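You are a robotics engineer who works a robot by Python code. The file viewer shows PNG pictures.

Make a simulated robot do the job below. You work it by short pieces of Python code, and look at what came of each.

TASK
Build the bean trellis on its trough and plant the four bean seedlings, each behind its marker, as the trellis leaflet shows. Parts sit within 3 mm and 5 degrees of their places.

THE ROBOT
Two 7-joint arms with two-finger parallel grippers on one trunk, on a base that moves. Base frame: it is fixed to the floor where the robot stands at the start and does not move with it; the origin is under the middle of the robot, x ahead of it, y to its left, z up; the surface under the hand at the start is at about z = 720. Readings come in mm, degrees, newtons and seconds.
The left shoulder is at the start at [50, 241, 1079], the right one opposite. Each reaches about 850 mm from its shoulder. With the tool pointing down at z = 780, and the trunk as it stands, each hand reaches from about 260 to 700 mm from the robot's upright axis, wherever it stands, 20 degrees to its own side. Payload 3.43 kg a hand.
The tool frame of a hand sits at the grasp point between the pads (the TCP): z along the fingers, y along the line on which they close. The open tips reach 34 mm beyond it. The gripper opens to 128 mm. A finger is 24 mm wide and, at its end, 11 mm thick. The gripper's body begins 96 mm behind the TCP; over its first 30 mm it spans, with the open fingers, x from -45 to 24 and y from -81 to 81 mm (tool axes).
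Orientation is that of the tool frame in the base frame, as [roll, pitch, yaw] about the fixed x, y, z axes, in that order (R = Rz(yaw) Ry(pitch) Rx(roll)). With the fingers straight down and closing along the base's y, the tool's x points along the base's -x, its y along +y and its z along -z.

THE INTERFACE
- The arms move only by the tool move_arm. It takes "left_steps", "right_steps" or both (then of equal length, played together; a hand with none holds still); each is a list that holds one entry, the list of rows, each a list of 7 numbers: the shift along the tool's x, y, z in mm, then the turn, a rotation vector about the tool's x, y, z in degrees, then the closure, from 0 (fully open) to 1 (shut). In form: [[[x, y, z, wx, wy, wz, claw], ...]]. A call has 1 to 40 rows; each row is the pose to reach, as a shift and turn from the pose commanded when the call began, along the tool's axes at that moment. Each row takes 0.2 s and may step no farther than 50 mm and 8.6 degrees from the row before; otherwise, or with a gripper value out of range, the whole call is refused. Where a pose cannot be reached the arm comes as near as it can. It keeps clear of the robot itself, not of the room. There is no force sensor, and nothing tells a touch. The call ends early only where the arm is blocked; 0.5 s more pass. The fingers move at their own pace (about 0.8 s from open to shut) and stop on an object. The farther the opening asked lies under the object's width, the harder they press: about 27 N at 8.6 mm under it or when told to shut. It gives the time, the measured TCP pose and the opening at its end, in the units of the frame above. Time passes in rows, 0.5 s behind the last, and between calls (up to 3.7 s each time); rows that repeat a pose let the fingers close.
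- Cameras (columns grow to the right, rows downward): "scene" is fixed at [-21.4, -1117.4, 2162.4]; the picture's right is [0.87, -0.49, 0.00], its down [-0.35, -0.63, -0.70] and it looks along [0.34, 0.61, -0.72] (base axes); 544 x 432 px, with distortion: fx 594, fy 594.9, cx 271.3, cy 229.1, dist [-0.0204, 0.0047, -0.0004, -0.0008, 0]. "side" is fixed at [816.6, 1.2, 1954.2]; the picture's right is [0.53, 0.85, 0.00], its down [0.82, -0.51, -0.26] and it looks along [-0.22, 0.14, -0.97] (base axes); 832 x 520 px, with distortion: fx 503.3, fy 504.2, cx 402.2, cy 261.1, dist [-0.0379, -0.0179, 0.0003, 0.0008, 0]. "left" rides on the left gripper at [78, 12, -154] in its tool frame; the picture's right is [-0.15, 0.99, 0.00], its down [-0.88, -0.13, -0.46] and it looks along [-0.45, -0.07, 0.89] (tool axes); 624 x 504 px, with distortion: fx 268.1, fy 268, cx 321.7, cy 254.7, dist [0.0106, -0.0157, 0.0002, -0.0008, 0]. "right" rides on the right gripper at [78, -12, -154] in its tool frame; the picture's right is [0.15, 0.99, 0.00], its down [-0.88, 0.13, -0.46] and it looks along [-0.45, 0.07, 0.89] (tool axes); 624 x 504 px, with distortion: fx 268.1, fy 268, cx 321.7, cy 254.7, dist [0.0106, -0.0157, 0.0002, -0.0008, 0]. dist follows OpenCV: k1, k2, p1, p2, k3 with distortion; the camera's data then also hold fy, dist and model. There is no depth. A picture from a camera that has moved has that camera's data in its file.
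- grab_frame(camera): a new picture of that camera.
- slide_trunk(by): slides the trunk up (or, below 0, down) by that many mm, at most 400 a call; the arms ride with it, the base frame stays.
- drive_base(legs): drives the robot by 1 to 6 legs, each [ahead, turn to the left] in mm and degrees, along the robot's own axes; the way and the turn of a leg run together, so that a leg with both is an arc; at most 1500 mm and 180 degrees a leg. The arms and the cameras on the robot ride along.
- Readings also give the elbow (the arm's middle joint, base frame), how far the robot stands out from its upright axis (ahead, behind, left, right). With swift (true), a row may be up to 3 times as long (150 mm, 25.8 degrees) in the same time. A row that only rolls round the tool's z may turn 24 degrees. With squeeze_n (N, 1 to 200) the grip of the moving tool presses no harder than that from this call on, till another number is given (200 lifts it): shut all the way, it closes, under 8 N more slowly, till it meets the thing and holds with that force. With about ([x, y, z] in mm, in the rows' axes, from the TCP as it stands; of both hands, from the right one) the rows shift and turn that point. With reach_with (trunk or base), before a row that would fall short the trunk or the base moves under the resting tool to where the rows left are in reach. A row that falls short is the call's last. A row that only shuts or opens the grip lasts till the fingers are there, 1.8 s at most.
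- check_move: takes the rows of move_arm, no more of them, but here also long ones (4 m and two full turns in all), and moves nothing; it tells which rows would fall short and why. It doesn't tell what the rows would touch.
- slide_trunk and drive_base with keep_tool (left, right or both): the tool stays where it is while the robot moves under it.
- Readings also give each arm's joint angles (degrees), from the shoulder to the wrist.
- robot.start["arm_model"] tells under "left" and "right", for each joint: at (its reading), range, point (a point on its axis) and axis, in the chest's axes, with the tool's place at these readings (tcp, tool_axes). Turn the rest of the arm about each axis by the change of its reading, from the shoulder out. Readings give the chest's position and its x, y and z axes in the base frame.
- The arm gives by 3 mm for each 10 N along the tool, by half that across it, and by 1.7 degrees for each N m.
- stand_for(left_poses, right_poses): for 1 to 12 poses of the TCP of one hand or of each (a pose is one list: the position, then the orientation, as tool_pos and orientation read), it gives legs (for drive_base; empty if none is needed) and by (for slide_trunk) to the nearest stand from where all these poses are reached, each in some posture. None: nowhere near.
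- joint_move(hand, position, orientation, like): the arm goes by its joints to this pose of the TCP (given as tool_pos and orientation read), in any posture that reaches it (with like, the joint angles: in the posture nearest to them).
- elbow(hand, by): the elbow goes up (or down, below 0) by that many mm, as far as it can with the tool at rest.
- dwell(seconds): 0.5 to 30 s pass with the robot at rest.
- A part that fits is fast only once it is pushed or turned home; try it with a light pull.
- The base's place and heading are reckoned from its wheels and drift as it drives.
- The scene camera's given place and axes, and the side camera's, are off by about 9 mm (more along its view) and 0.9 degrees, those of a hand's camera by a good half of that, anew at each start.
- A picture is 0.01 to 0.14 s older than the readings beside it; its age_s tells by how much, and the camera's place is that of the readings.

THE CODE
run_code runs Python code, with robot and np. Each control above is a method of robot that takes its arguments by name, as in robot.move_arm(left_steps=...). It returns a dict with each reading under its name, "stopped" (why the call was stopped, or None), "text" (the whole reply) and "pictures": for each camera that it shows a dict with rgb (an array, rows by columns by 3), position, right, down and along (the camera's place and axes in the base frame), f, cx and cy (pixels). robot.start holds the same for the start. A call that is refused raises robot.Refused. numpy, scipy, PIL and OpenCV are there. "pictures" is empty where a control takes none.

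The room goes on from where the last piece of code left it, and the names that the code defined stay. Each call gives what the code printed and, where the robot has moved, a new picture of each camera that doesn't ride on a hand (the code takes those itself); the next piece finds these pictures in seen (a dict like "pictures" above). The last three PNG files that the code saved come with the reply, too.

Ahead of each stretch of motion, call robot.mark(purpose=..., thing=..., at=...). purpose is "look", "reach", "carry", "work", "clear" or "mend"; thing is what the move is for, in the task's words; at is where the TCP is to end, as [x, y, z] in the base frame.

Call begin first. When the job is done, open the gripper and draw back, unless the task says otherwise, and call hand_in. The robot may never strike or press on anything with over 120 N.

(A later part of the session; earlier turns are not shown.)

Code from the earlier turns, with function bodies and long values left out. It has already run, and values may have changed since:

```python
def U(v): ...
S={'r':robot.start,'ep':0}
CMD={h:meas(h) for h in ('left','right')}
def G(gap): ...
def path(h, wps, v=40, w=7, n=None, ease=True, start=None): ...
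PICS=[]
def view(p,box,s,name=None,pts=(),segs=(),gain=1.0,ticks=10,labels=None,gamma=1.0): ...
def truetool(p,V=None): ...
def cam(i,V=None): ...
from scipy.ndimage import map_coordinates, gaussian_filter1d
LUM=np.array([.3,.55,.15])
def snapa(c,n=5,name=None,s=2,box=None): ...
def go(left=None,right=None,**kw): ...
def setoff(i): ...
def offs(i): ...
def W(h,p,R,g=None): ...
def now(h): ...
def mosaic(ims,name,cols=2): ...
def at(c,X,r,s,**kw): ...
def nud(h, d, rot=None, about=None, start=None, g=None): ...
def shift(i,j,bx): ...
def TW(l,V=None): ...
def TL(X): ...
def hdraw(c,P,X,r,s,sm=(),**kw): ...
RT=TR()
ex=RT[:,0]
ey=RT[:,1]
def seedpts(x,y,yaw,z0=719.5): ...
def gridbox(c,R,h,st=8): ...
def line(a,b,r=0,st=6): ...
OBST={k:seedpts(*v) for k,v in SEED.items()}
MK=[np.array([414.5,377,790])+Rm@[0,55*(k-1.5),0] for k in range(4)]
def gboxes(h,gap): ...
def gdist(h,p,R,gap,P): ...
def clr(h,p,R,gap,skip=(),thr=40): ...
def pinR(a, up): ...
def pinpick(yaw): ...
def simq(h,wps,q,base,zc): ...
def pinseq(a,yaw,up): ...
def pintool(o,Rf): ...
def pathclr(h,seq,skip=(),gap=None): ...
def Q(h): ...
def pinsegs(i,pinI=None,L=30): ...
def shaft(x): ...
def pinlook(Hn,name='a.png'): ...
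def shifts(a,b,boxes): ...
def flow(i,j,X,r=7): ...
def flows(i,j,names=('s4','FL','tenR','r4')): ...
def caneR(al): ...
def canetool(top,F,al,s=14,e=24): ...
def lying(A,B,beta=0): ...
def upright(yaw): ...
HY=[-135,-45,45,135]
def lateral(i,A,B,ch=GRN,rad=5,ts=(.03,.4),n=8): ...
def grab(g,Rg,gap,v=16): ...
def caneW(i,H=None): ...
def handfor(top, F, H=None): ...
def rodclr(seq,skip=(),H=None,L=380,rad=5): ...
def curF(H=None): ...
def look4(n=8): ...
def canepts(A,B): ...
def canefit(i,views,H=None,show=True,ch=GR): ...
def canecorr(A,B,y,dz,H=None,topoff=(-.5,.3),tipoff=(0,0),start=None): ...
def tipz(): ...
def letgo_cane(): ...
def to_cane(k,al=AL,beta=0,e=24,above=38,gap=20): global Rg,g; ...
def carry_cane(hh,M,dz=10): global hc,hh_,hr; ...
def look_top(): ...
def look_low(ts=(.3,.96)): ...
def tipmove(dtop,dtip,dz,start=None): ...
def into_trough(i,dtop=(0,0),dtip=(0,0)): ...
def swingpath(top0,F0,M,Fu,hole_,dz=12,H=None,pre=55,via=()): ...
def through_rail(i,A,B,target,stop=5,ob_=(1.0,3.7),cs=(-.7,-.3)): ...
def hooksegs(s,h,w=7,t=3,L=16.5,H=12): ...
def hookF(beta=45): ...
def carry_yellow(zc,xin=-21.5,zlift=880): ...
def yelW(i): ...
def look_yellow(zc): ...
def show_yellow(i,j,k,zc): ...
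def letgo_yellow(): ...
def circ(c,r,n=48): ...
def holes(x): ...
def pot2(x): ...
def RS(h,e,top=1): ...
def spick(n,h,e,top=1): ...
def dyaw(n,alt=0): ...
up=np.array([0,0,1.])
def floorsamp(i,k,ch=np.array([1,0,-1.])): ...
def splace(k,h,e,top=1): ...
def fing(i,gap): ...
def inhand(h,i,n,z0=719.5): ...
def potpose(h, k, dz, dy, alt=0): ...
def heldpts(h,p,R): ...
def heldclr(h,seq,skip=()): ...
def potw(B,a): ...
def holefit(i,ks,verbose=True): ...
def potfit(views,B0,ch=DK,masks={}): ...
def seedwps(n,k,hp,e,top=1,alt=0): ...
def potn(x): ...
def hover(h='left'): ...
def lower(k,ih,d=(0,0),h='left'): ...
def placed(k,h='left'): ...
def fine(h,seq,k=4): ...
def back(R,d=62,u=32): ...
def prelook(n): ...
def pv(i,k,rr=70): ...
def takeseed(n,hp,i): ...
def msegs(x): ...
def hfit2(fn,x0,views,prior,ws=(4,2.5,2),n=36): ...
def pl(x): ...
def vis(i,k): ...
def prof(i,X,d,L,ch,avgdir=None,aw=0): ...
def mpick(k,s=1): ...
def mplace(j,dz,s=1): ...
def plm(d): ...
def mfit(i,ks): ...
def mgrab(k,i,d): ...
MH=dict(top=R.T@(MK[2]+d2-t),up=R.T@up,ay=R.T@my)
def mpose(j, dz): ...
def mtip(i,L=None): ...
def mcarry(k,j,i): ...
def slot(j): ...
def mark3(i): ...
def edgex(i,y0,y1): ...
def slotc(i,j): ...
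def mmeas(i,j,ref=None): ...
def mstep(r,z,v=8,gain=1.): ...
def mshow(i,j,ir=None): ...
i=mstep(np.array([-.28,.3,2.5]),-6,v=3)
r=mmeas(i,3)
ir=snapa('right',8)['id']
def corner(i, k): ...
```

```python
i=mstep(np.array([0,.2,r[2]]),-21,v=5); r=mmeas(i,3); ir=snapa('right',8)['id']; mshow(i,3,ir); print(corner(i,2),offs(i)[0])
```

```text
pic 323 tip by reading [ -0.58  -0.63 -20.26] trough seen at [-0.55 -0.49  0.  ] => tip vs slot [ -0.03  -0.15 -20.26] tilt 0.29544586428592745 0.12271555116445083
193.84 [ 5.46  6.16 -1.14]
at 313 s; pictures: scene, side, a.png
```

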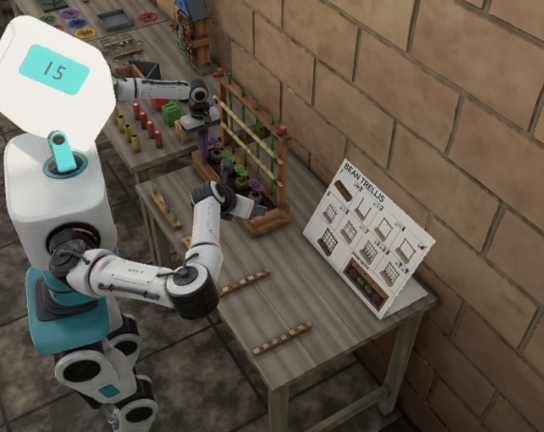

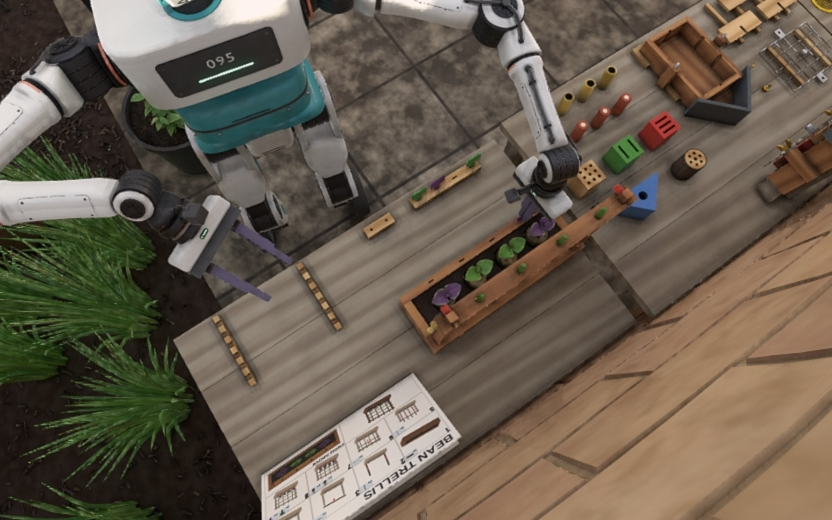

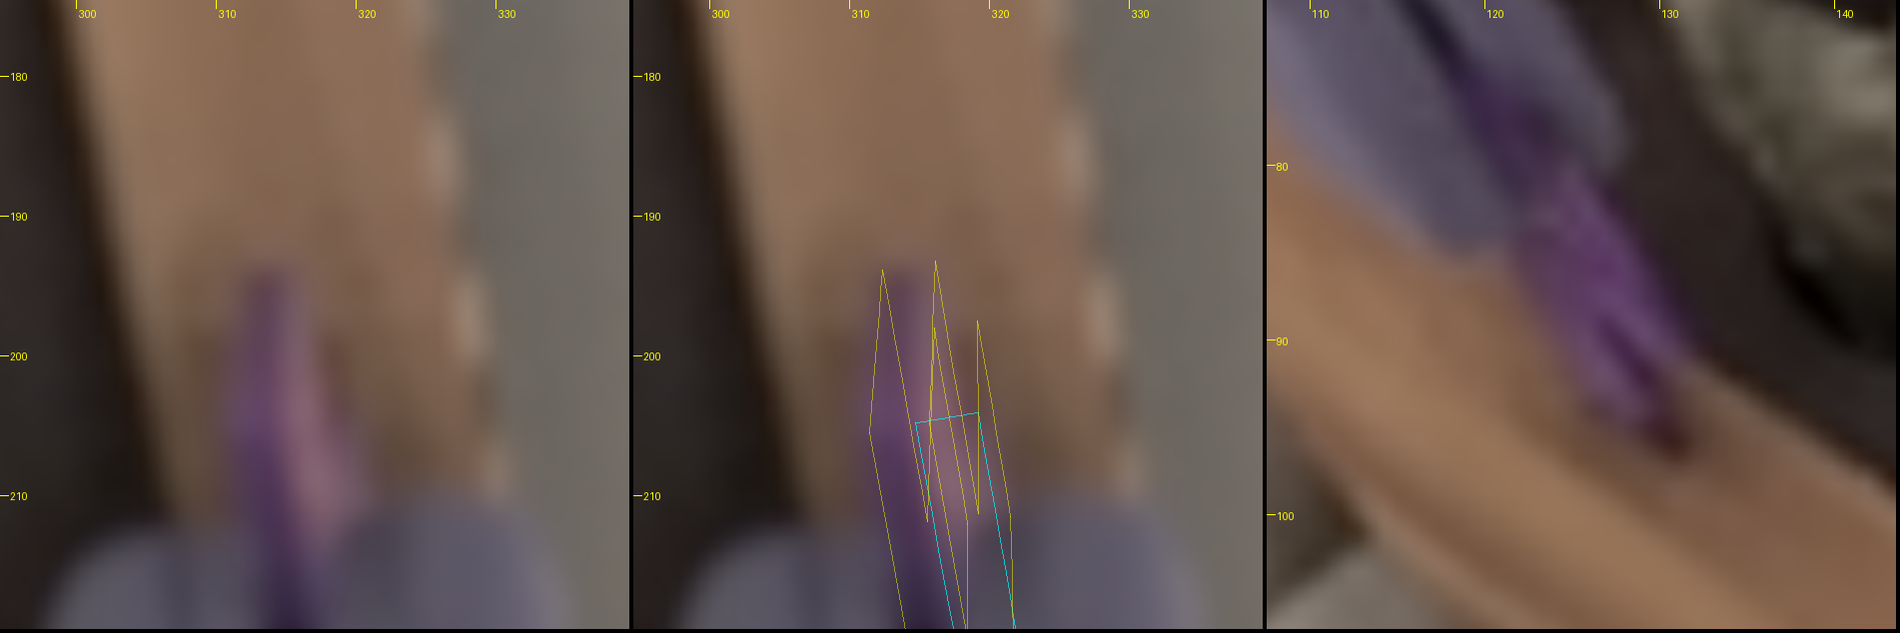

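```python
robot.mark(purpose='work',thing='purple marker',at=(now('left')[0]-10*up).tolist())
for step in range(4):
    go(left=[nud('left',-2.5*up),nud('left',-5*up)],quiet=True); i=snapa('left',8)['id']; r=mmeas(i,3); dz=offs(i)[0][2]; c=corner(i,2); print('z offset',dz,'corner',c)
    if dz>0.9 or abs(c-193.8)>.45 or r[2]<-38: break
ir=snapa('right',8)['id']; mshow(i,3,ir)
```

```text
pic 325 tip by reading [ -0.89  -0.6  -25.19] trough seen at [-0.63 -0.48  0.  ] => tip vs slot [ -0.26  -0.12 -25.19] tilt 0.3449034542658315 0.13085735630988443
z offset -1.062900859731485 corner 193.88
pic 326 tip by reading [ -0.21  -0.52 -27.43] trough seen at [-0.1  -0.41  0.  ] => tip vs slot [ -0.11  -0.11 -27.43] tilt 0.3509201828425119 0.28752225877601995
z offset 1.6894972810706577 corner 193.72
at 315 s; pictures: scene, side, a.png
```

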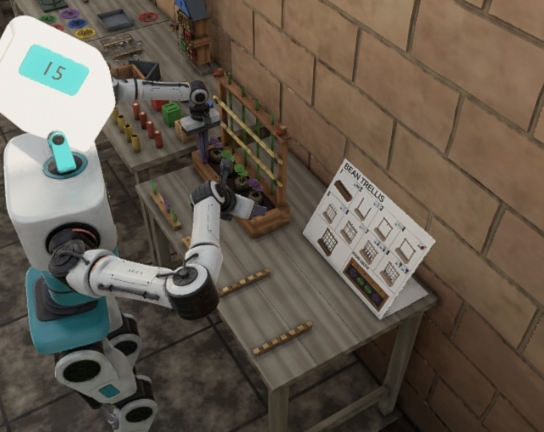

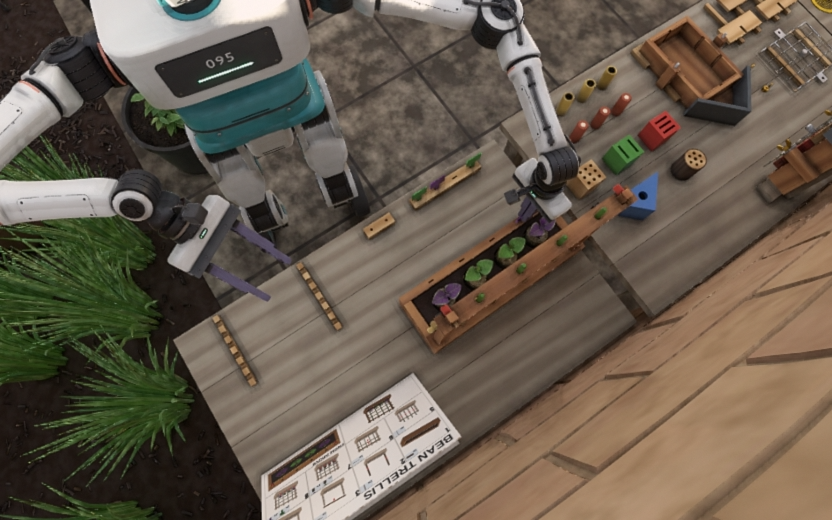

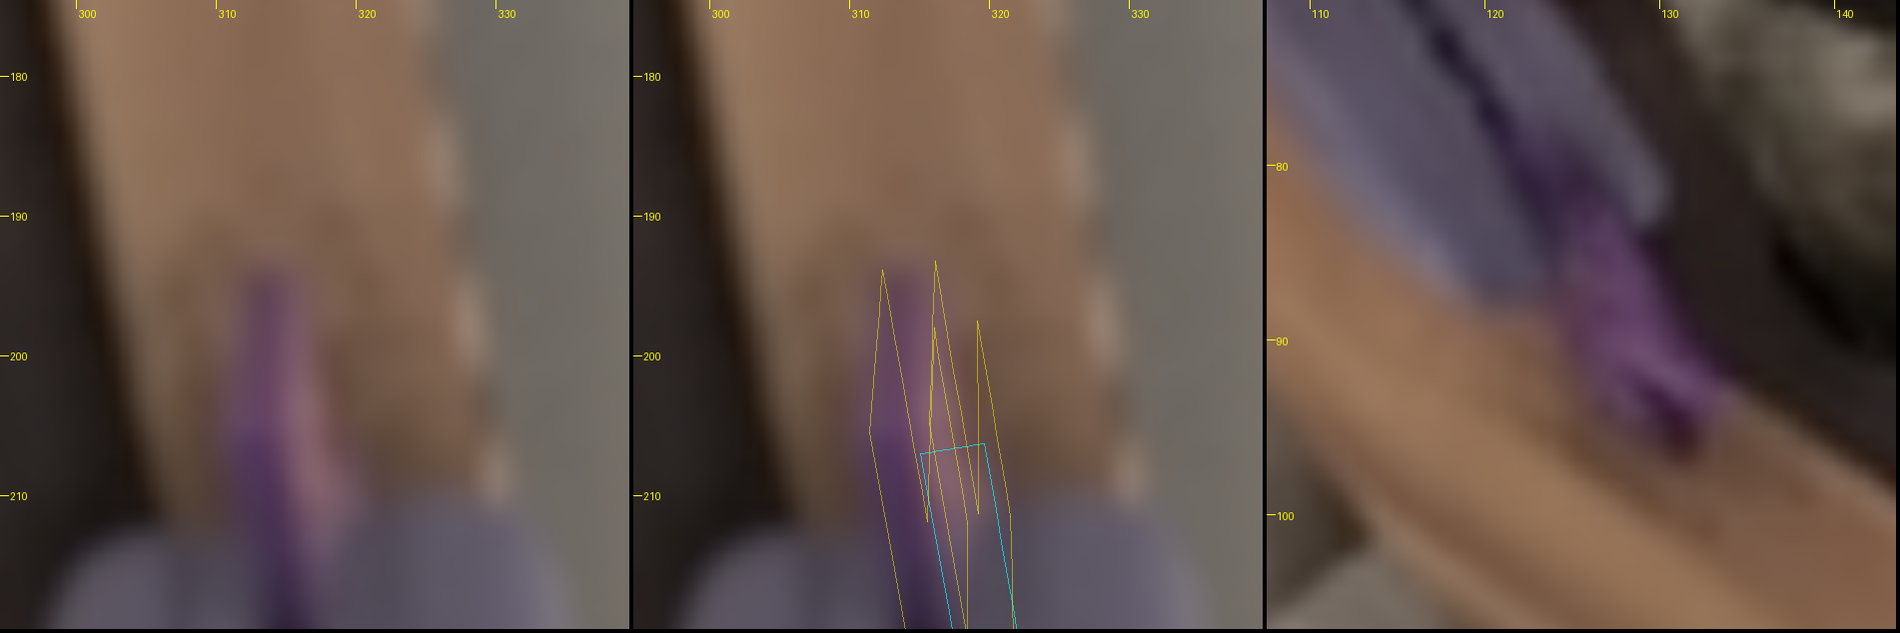

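```python
go(left=[nud('left',-2*up)],quiet=True); i=snapa('left',8)['id']; r=mmeas(i,3); dz=offs(i)[0][2]; c=corner(i,2); print('z offset',dz,'corner',c)
ir2=snapa('right',8)['id']; print(shift(ir,ir2,(108,72,132,92)),shift(ir,ir2,(150,105,200,140)))
```

```text
pic 328 tip by reading [  0.03  -0.43 -27.26] trough seen at [-0.06 -0.33  0.  ] => tip vs slot [  0.1   -0.1  -27.26] tilt 0.29619525436686683 0.26702158607061194
z offset 3.866887407854847 corner 193.91
(np.float64(0.0), np.float64(-0.25), 0.98) (np.float64(0.0), np.float64(0.0), 1.0)
at 315 s; pictures: scene, side
```

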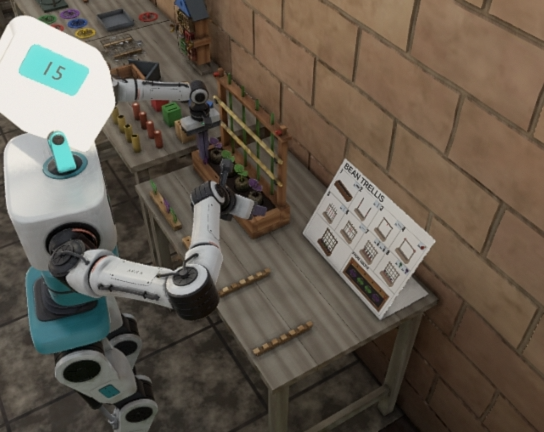

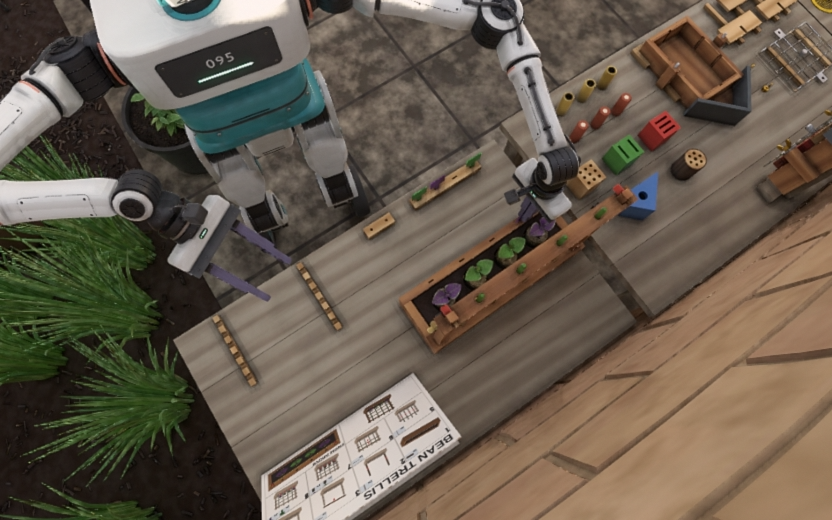

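```python
MDEP=-27.3
def mrelease(j,name,lift):
    robot.mark(purpose='clear',thing=name,at=(now('left')[0]+35*up).tolist())
    a=nud('left',lift*up); go(left=[a,(a[0],a[1],G(14))],quiet=True); i=snapa('left',8)['id']; print('gap',S['r']['left_finger_gap']); setoff(i)
    OBST['K%d'%j]=np.r_[gridbox(TW([-120,HY[j],70+MDEP-15]),RT,[1.5,22,15],5)]
    return i
def mreach(k,name):
    pM,RM=mpick(k,-1); pn,Rn=now('left'); d=U((pM-pn)*[1,1,0])
    s1=path('left',[W('left',pn+22*up,Rn)],v=12,ease=False)
    s2=path('left',[W('left',pn+34*up+22*d,Rn),W('left',pM+50*up-30*d,RM,G(19)),W('left',pM+26*up,RM,G(19))],v=30,start=s1[-1]); seq=s1+s2
    print(len(seq),pathclr('left',fine('left',seq)))
    robot.mark(purpose='reach',thing=name,at=pM.tolist()); go(left=seq)
    ids=look4(8); print(ids); return ids
def kdraw(j):
    out=[]
    for s in(-1.5,1.5):
        P=np.array([(-7,-MDEP-70),(-7,-30),(-22,-30),(-22,0),(22,0),(22,-30),(7,-30),(7,-MDEP-70)]); out.append({'s':np.array([TW([-120+s,HY[j]+a,70+MDEP+b]) for a,b in P]),'c':(255,255,0,140)})
    return out
i=mrelease(3,'purple marker',4.)
a=view(cam(i),(285,175,355,270),7,gamma=.7,segs=kdraw(3))
ids=mreach(3,'green marker'); il,isd,isc,ir=ids
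mosaic([a]+[at(cam(q),TW([-120,HY[3],22]),r_,330/r_,gamma=.8,segs=kdraw(3)) for q,r_ in((ir,25),(isd,20))],'a.png',3)
flows(308,isd,('FL','FR','tenR','r4'))
d=mfit(il,[3]); hdraw(cam(il),plm(d),MK[3]-15*up,70,7,segs=fing(il,S['r']['left_finger_gap']),gamma=.7).save('b.png')
```

```text
gap 14.2
11 {'trough': (27.5, 0), 'yu': (32.7, 4), 'S4': (8.0, 1), 'K3': (5.4, 0), 'M3': (12.7, 2)}
left tcp [412.5 460.8 838.6] err [ 6.09  7.47 -1.31] rot err [0.07, 0.11, 0.05] gap 18.3 q [58.7, 94.3, -87.3, 114.2, 79.5, -63.3, 124.7] elb [177.4, 584.7, 1210.3]
t 318.5 chest [36.1, 48.8, 1210.4] base [31.9, 47.1, -9.7]
[331, 332, 333, 334]
   FL [0.04 0.08] 0.08 mm along x 0.2
   FR [-0.04  0.02] 0.03 mm along x -0.0
   tenR [0.02 0.01] 0.01 mm along x 0.0
   r4 [ 0.02 -0.  ] 0.02 mm along x 0.0
[(331, 3, 48, 0.31)]
shift [3] [ 0.89 -0.36 -0.53]
at 318 s; pictures: scene, side, a.png, b.png
```

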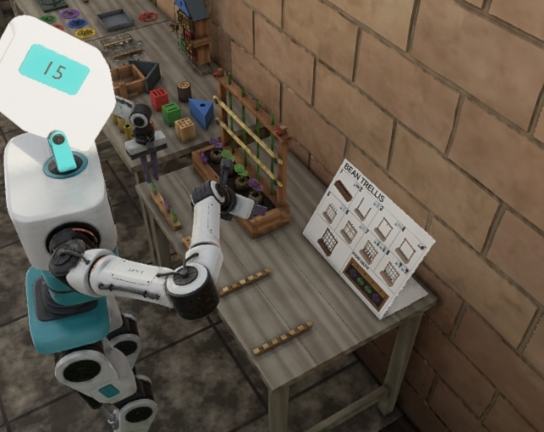

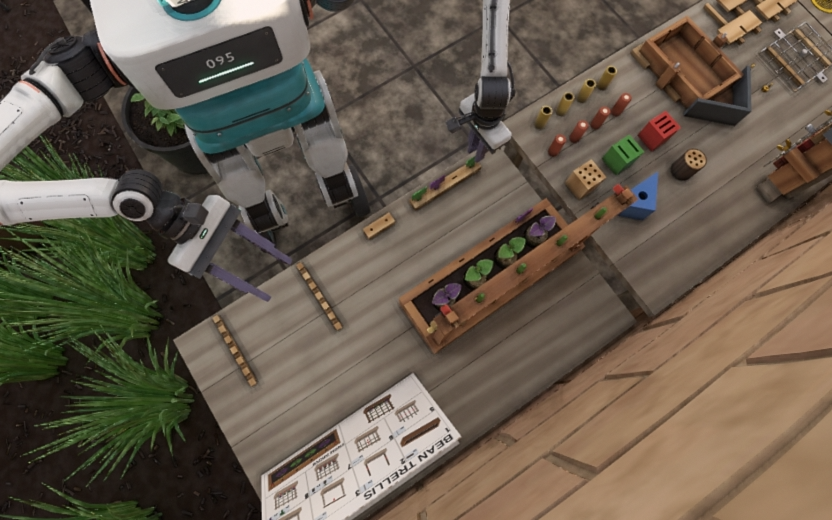

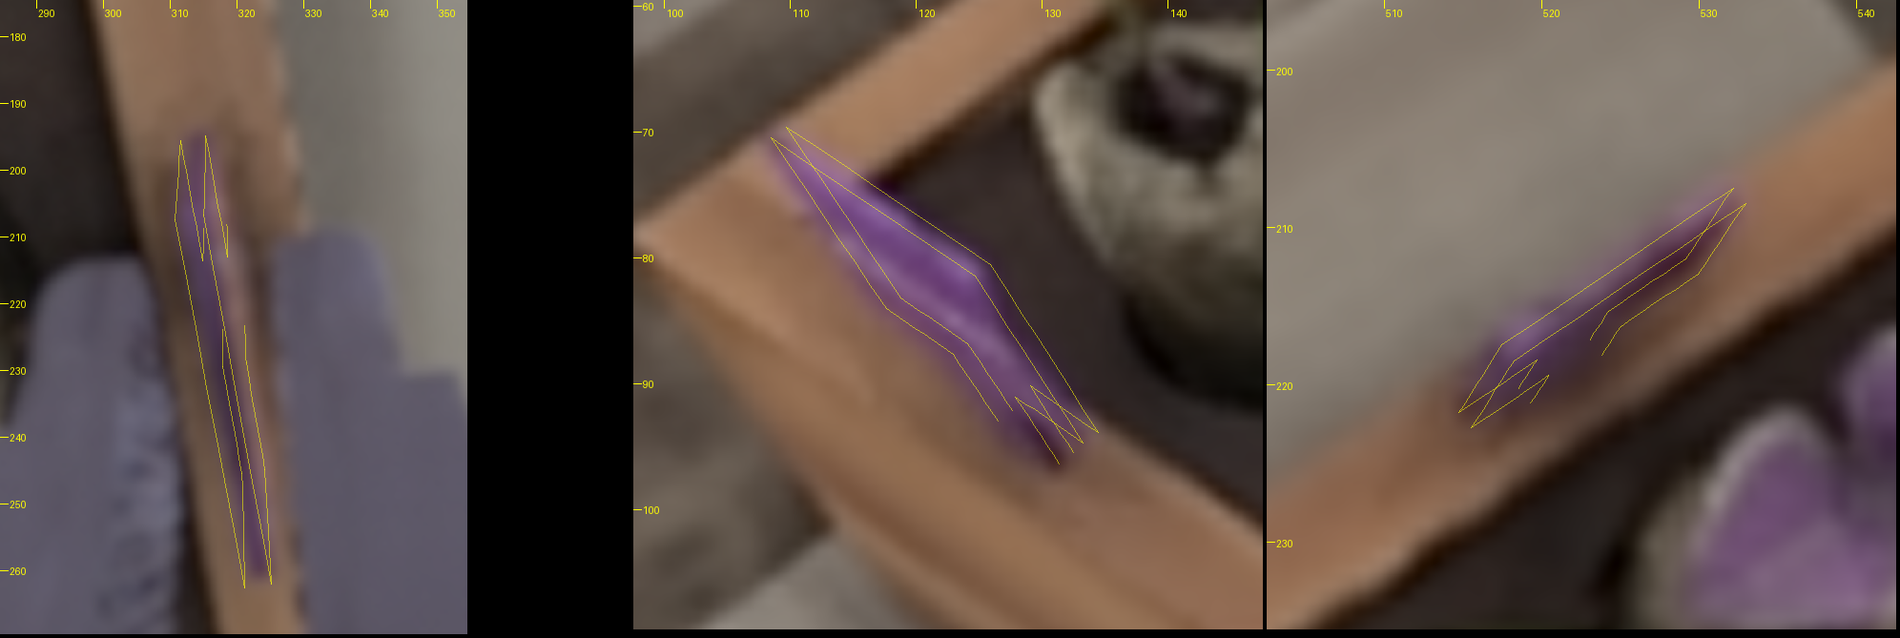

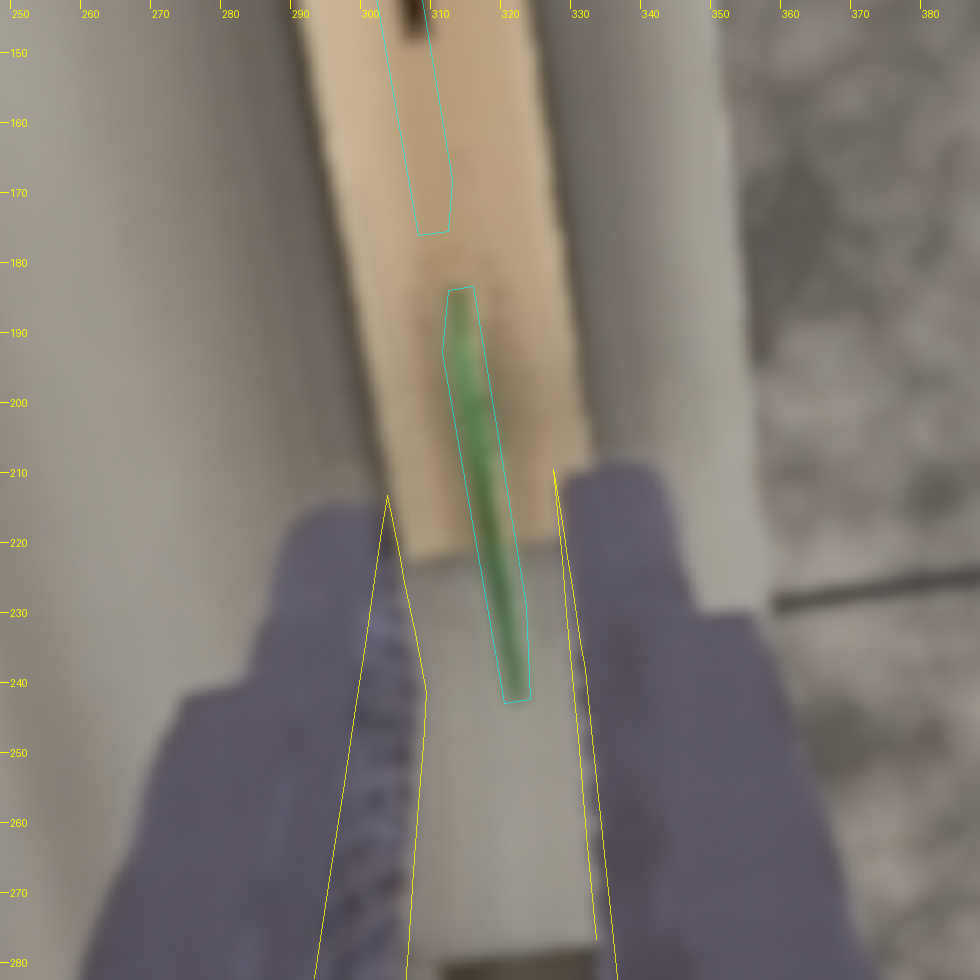

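```python
def mtake(k,il,d):
    global MH
    i0,d2=mgrab(k,il,d); t,R=truetool(PICS[i0]); top=R.T@(MK[k]+d2-t)
    if abs(top[1])>1.5 or abs(top[0])>3: print('NOT CLOSED'); return None
    go(left=[(CMD['left'][0],CMD['left'][1],1.0)],squeeze_n=12,quiet=True); i1=snapa('left',8)['id']
    top[1]=.31; MH=dict(top=top,up=R.T@up); print('gap',S['r']['left_finger_gap'],'corner',corner(i0,k),corner(i1,k),MH); return i1
def mcarry(k,j,i,name):
    setoff(i); OBST.pop('M%d'%k,None); pq,Rq=mpose(j,4.5); pn,Rn=now('left'); d=U((pq-pn)*[1,1,0])
    s1=path('left',[W('left',pn+27*up,Rn)],v=14,ease=False)
    s2=path('left',[W('left',pn+62*up+12*d,Rn),W('left',pq-45*d+26*up,Rq),W('left',pq+12*up,Rq)],v=30,start=s1[-1])
    s3=path('left',[W('left',pq,Rq)],v=6,ease=False,start=s2[-1]); seq=s1+s2+s3
    print(len(seq),pathclr('left',fine('left',seq),gap=3))
    robot.mark(purpose='carry',thing=name,at=(pq-32*up).tolist()); go(left=seq,quiet=True)
    return snapa('left',8)['id']
i1=mtake(3,il,d)
if i1:
    i=mcarry(3,2,i1,'green marker'); r=mmeas(i,2); ir=snapa('right',8)['id']; mshow(i,2,ir); print(corner(i,3))
```

```text
[(335, 3, 40, 0.45)]
shift [3] [ 0.98 -0.41 -1.33]
335 tool err [ 0.08 -1.02 -0.14] [-0.11 -0.25 -0.34] plate top in tool [-1.    0.06 19.19]
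gap 1.9 corner 195.13 194.81 {'top': array([-1.  ,  0.31, 19.19]), 'up': array([ 0., -0., -1.])}
14 {'mholder': (37.2, 2), 'S3': (19.2, 0), 'yu': (32.5, 4)}
pic 337 tip by reading [-0.72  1.06  3.79] trough seen at [-0.46  0.29  0.  ] => tip vs slot [-0.26  0.77  3.79] tilt 0.06401551339543647 0.00677492485660868
194.54
at 324 s; pictures: scene, side, a.png
```

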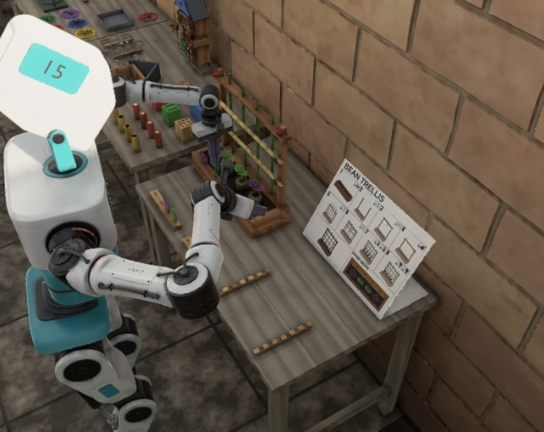

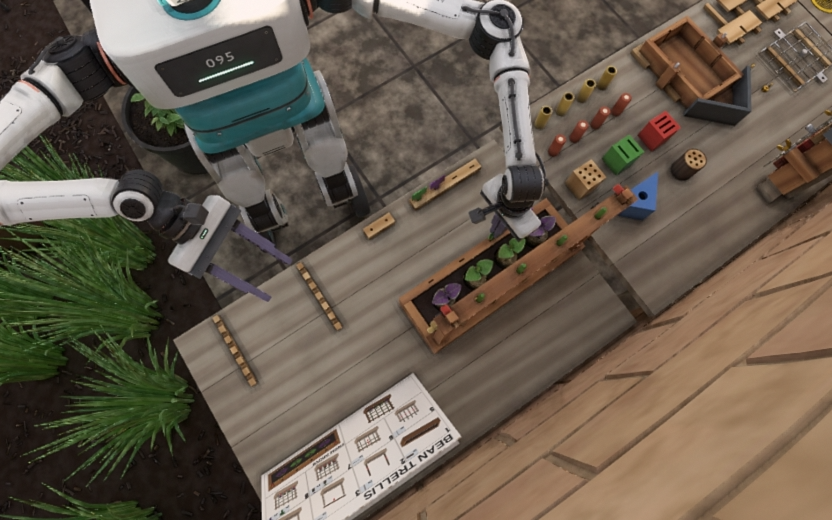

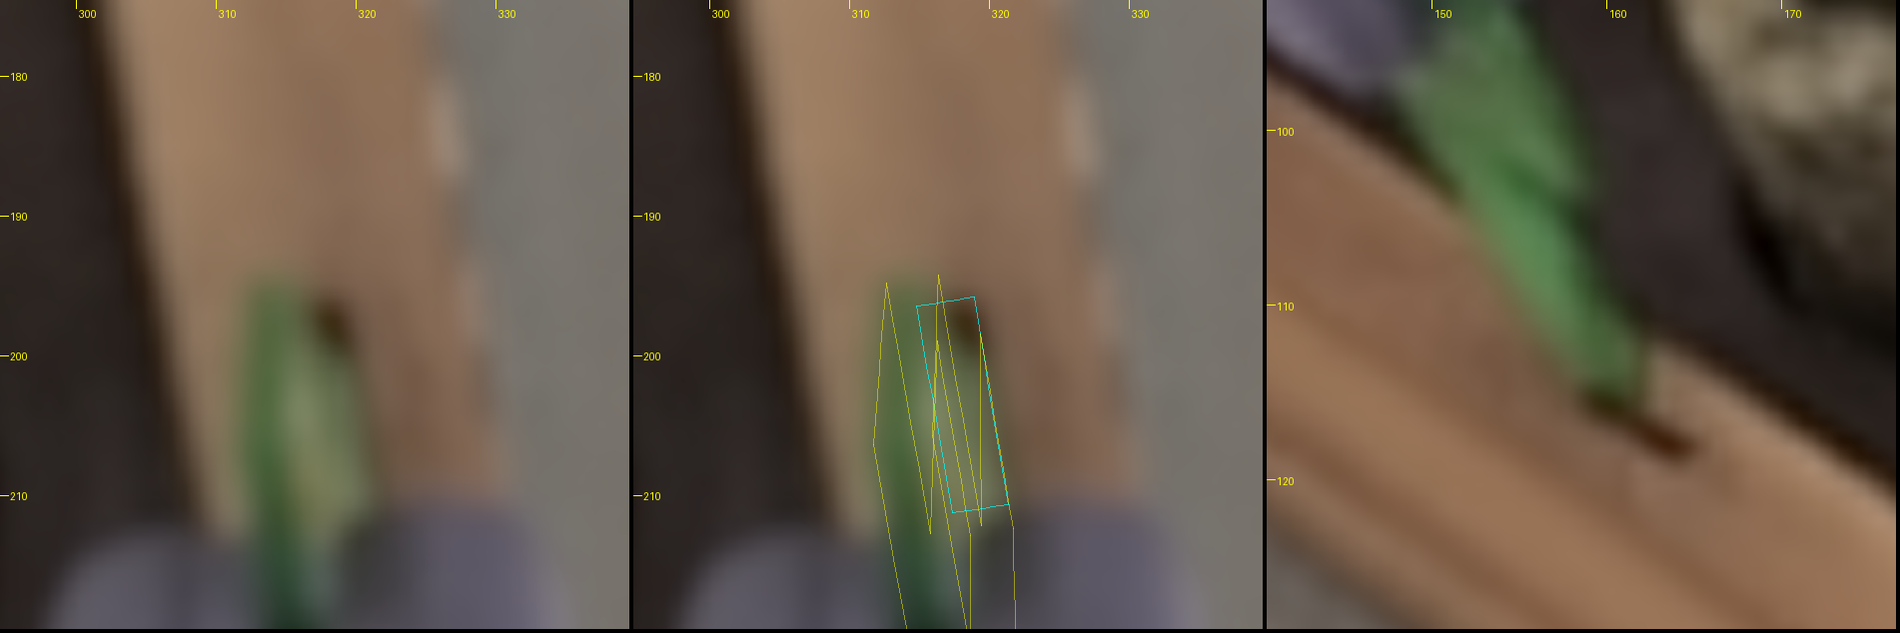

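```python
def minsert(k,j,i,r,name,ref=None):
    c0=corner(i,k); z0=offs(i)[0][2]
    i=mstep(r*[1,.8,1],-6.5,v=3.5); r=mmeas(i,j,ref(i) if ref else None); lag=r[2]+6.5; c=corner(i,k); print('lag',lag,'corner',c0,c)
    if lag>1.9 or abs(c-c0)>.5: print('NOT IN'); return i,r,False
    robot.mark(purpose='work',thing=name,at=(now('left')[0]-22*up).tolist())
    i=mstep(r*[.5,.5,1],MDEP-3,v=6); r=mmeas(i,j,ref(i) if ref else None); print('corner',corner(i,k)); return i,r,True
i,r,ok=minsert(3,2,i,r,'green marker'); ir=snapa('right',8)['id']; mshow(i,2,ir)
```

```text
pic 339 tip by reading [-1.01 -0.01 -5.58] trough seen at [-0.92 -0.25  0.  ] => tip vs slot [-0.09  0.23 -5.58] tilt 0.12177073225928461 -0.07160330473005652
lag 0.9160608440902251 corner 194.54 194.69
pic 340 tip by reading [ -0.48   0.02 -27.11] trough seen at [-0.22 -0.15  0.  ] => tip vs slot [ -0.26   0.17 -27.11] tilt 0.06558276539001412 -0.036511169265048056
corner 194.67
at 326 s; pictures: scene, side, a.png
```

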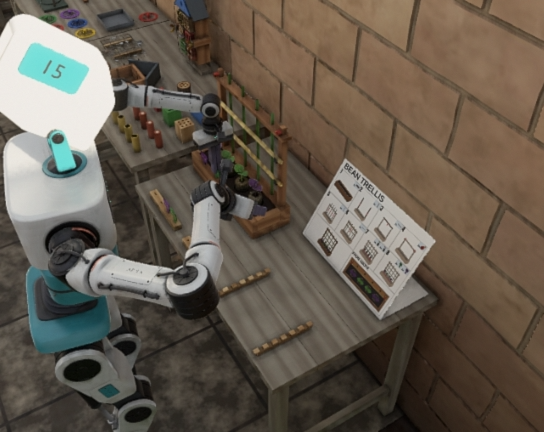

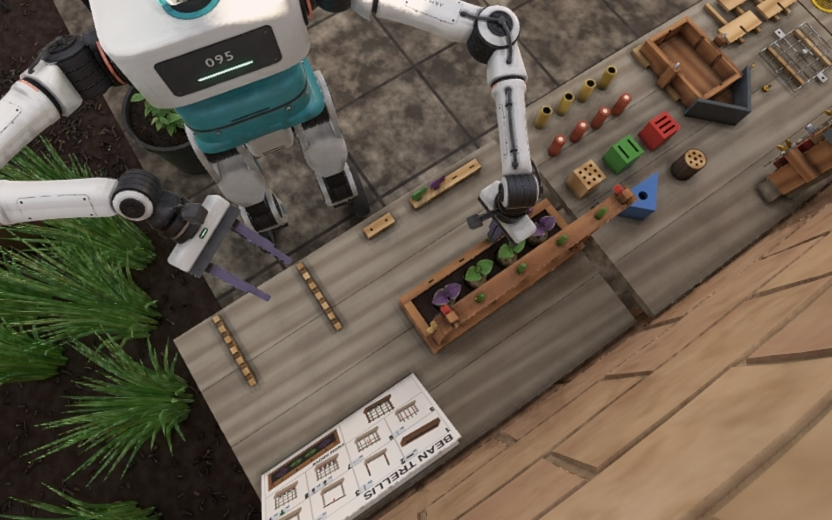

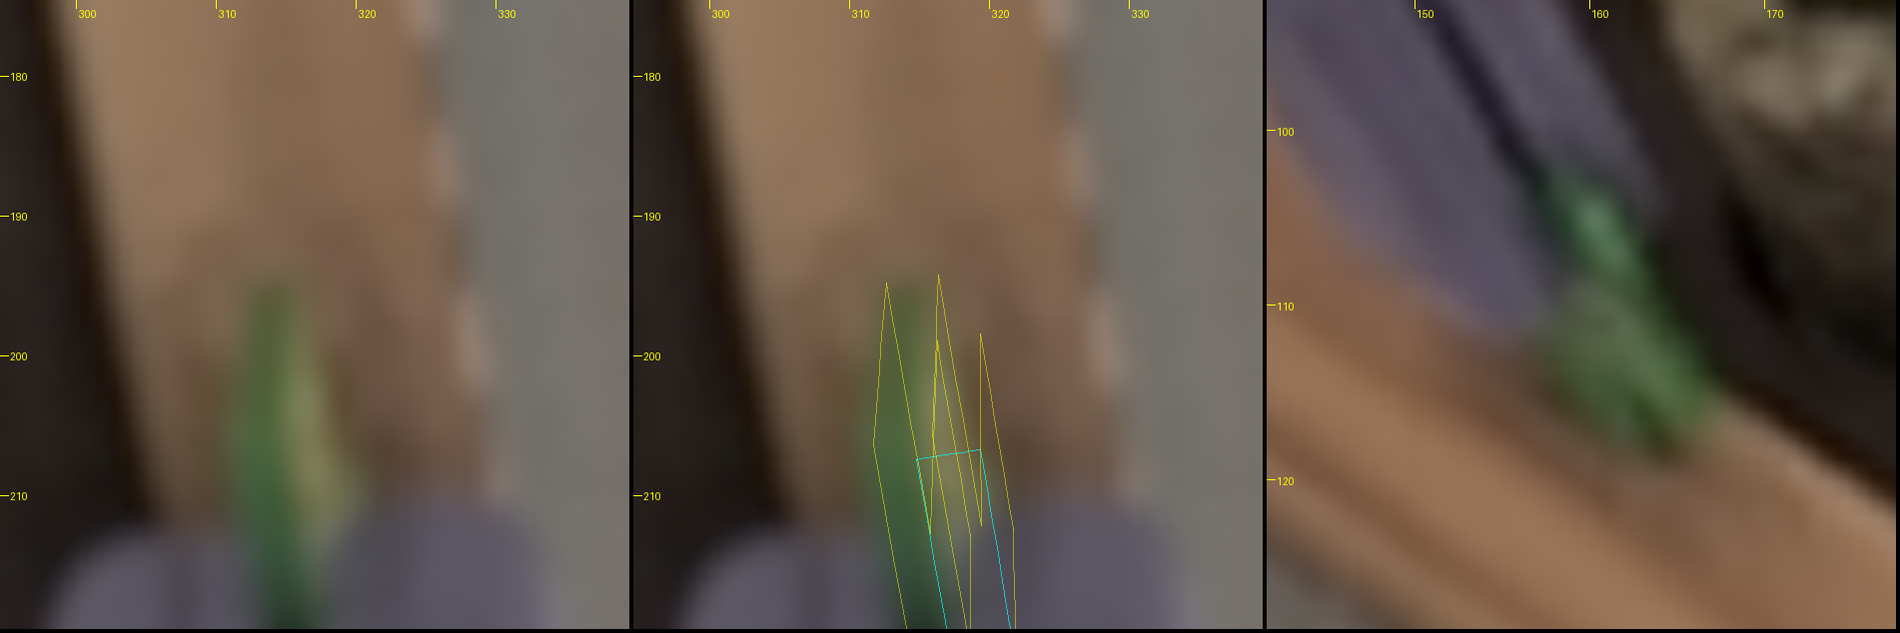

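```python
i=mrelease(2,'green marker',2.8)
a=view(cam(i),(285,175,355,270),7,gamma=.7,segs=kdraw(2))
ids=mreach(0,'green marker'); il,isd,isc,ir=ids
mosaic([a]+[at(cam(q),TW([-120,HY[2],22]),r_,330/r_,gamma=.8,segs=kdraw(2)) for q,r_ in((ir,25),(isd,20))],'a.png',3)
flows(308,isd,('FL','FR','tenR','r4'))
d=mfit(il,[0]); hdraw(cam(il),plm(d),MK[0]-15*up,70,7,segs=fing(il,S['r']['left_finger_gap']),gamma=.7).save('b.png')
```

```text
gap 14.3
11 {'trough': (29.0, 0), 'yu': (32.5, 4), 'S3': (7.7, 1), 'K2': (5.3, 2), 'M0': (12.8, 0), 'M1': (25.4, 2)}
left tcp [418.  289.8 840.2] err [5.68 5.91 0.39] rot err [-0.05, 0.4, 0.02] gap 18.2 q [64.0, 71.5, -89.2, 124.0, 69.6, -75.2, 157.3] elb [281.2, 546.0, 1157.1]
t 330.0 chest [36.2, 49.8, 1210.4] base [31.9, 47.1, -9.7]
[343, 344, 345, 346]
   FL [0.03 0.04] 0.03 mm along x 0.1
   FR [ 0.02 -0.03] 0.02 mm along x -0.0
   tenR [0.01 0.  ] 0.01 mm along x 0.0
   r4 [0.02 0.01] 0.02 mm along x 0.0
[(343, 0, 47, 0.32)]
shift [0] [ 0.22  0.06 -0.51]
at 330 s; pictures: scene, side, a.png, b.png
```

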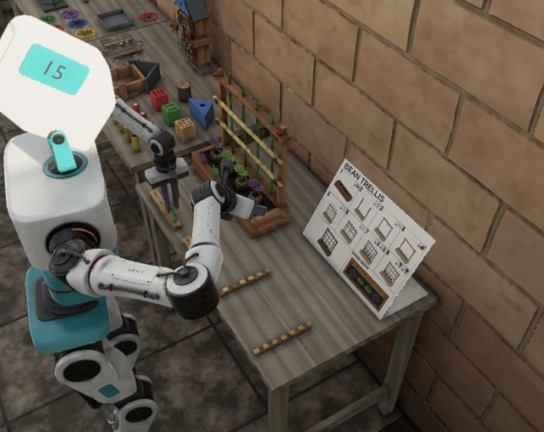

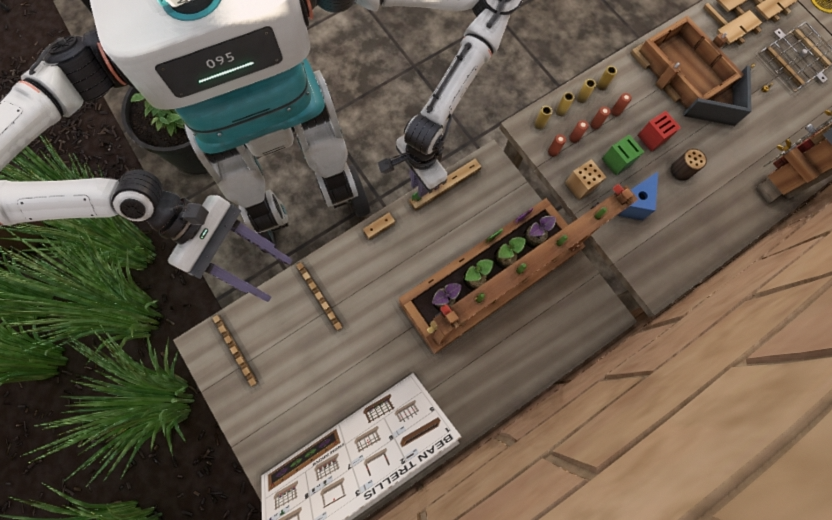

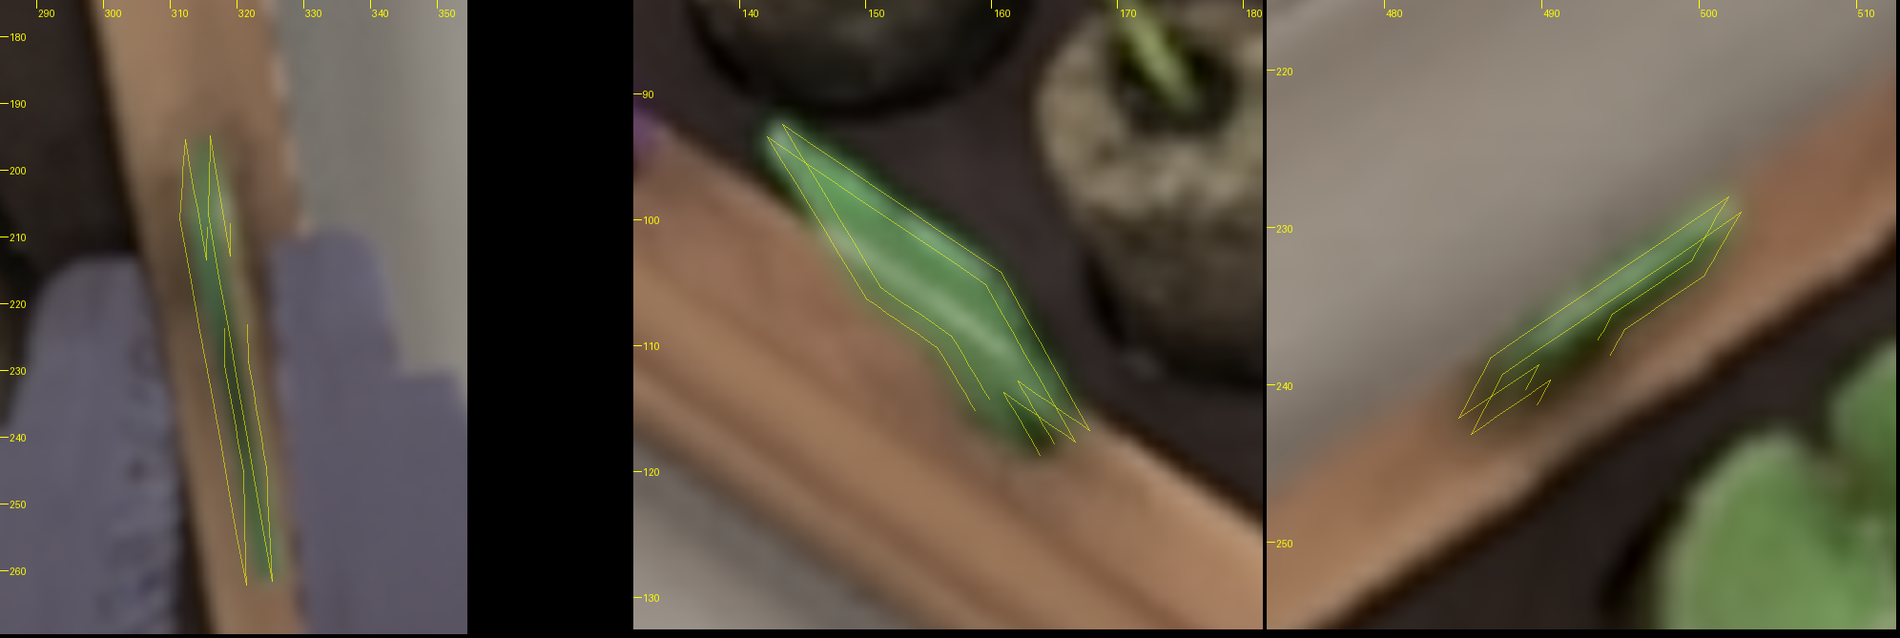

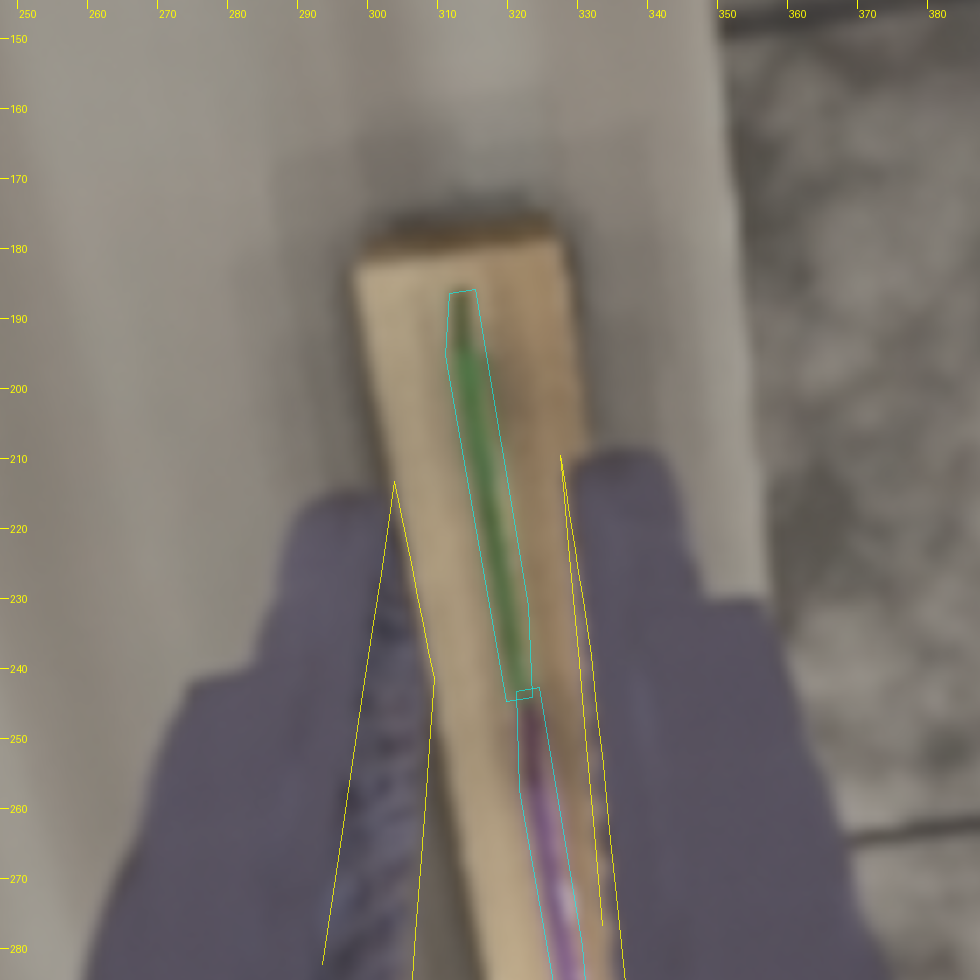

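```python
i1=mtake(0,il,d)
if i1:
    i=mcarry(0,1,i1,'green marker'); r=mmeas(i,1); ir=snapa('right',8)['id']; mshow(i,1,ir); print(corner(i,0))
```

```text
[(347, 0, 45, 0.61)]
shift [0] [-0.85  1.03 -1.27]
347 tool err [-0.23  1.15 -1.63] [-0.28 -0.07 -0.29] plate top in tool [ 0.07  0.87 17.64]
gap 1.9 corner 194.32 194.3 {'top': array([ 0.07,  0.31, 17.64]), 'up': array([ 0., -0., -1.])}
13 {'M1': (21.2, 2), 'mholder': (34.9, 2), 'S2': (19.2, 0), 'yu': (32.7, 4)}
pic 349 tip by reading [ 0.33 -0.41  5.09] trough seen at [-0.2  -0.06  0.  ] => tip vs slot [ 0.53 -0.34  5.09] tilt -0.07226260711501027 0.10311744049464112
194.27
at 335 s; pictures: scene, side, a.png
```

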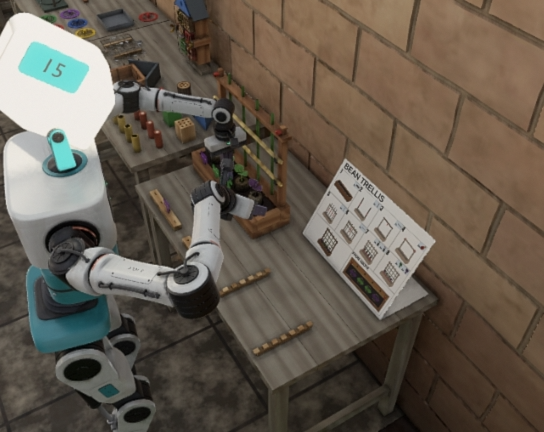

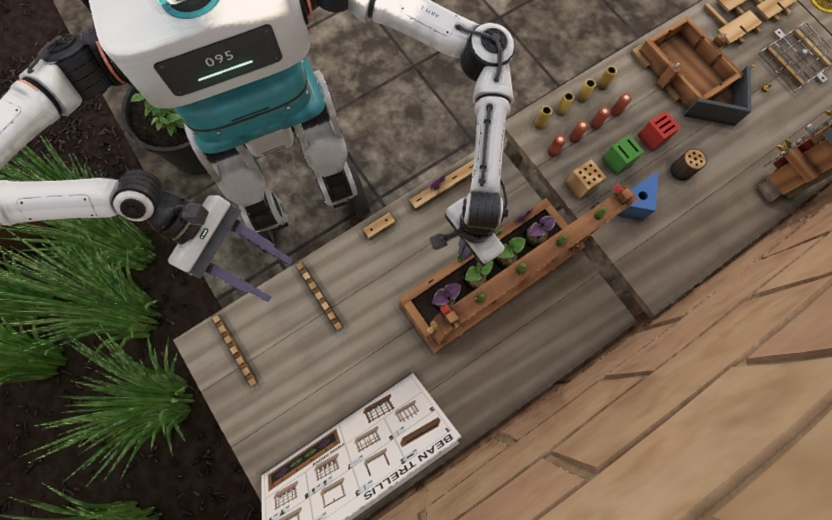

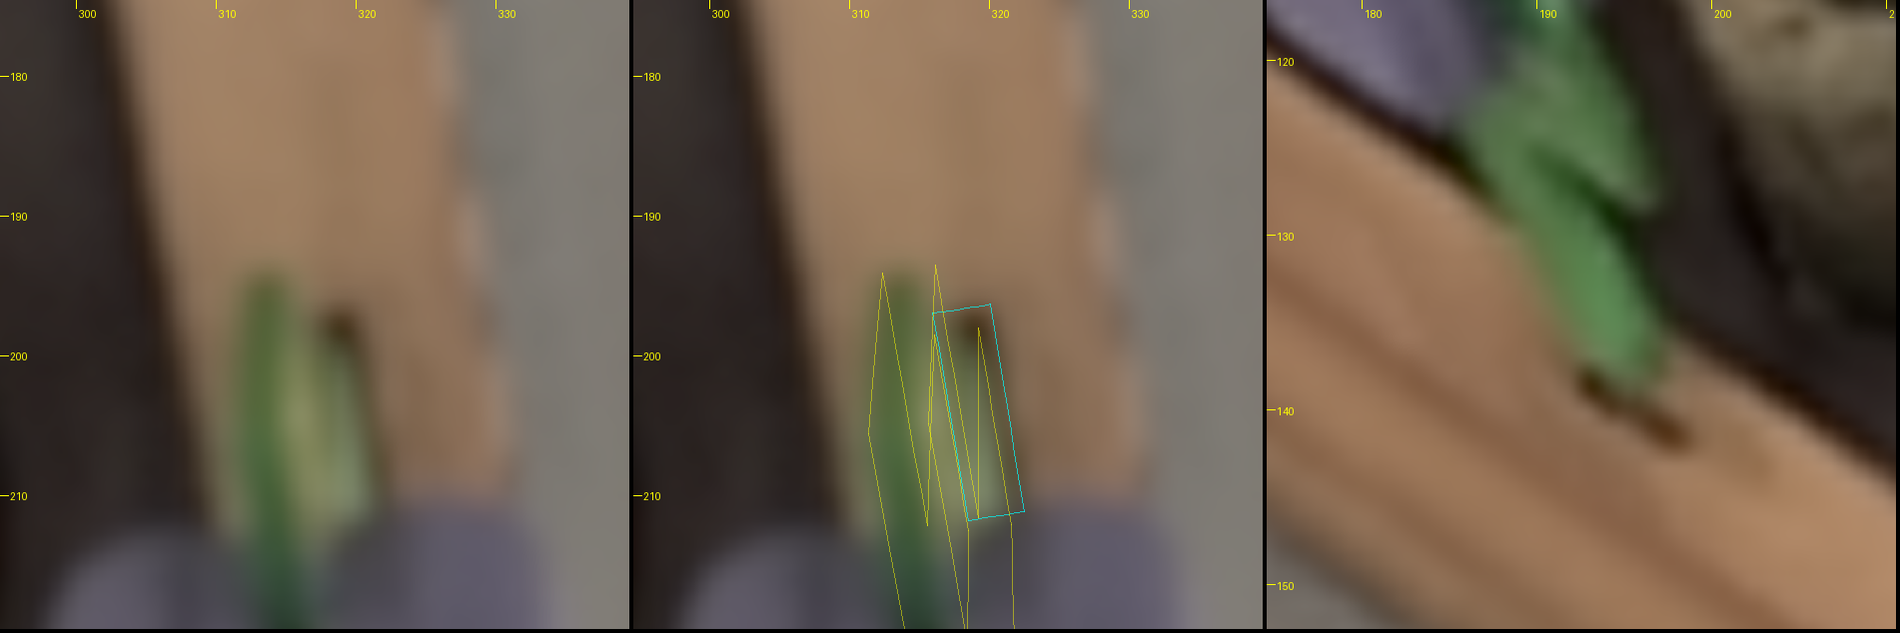

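```python
EOFF=[edgex(q,HY[j]-10,HY[j]+10)-slotc(q,j)[0] for q,j in((349,0),(337,1),(317,2),(313,2))]; print(EOFF, edgex(349,-175,-157)-edgex(349,-145,-125))
i,r,ok=minsert(0,1,i,r,'green marker'); ir=snapa('right',8)['id']; mshow(i,1,ir)
```

```text
[np.float64(0.4596240739698005), np.float64(0.4517292704287564), np.float64(0.4631274563980478), np.float64(0.5106755929747319)] 0.059673783304718286
pic 351 tip by reading [-0.16 -0.06 -7.22] trough seen at [-0.21 -0.47  0.  ] => tip vs slot [ 0.04  0.41 -7.22] tilt -0.06791019553901127 0.018353433697297052
lag -0.7158254651643574 corner 194.27 194.18
pic 352 tip by reading [ -0.12  -0.19 -26.84] trough seen at [-0.24 -0.53  0.  ] => tip vs slot [  0.12   0.34 -26.84] tilt 0.08761157286180135 0.15179564869591916
corner 194.12
at 338 s; pictures: scene, side, a.png
```

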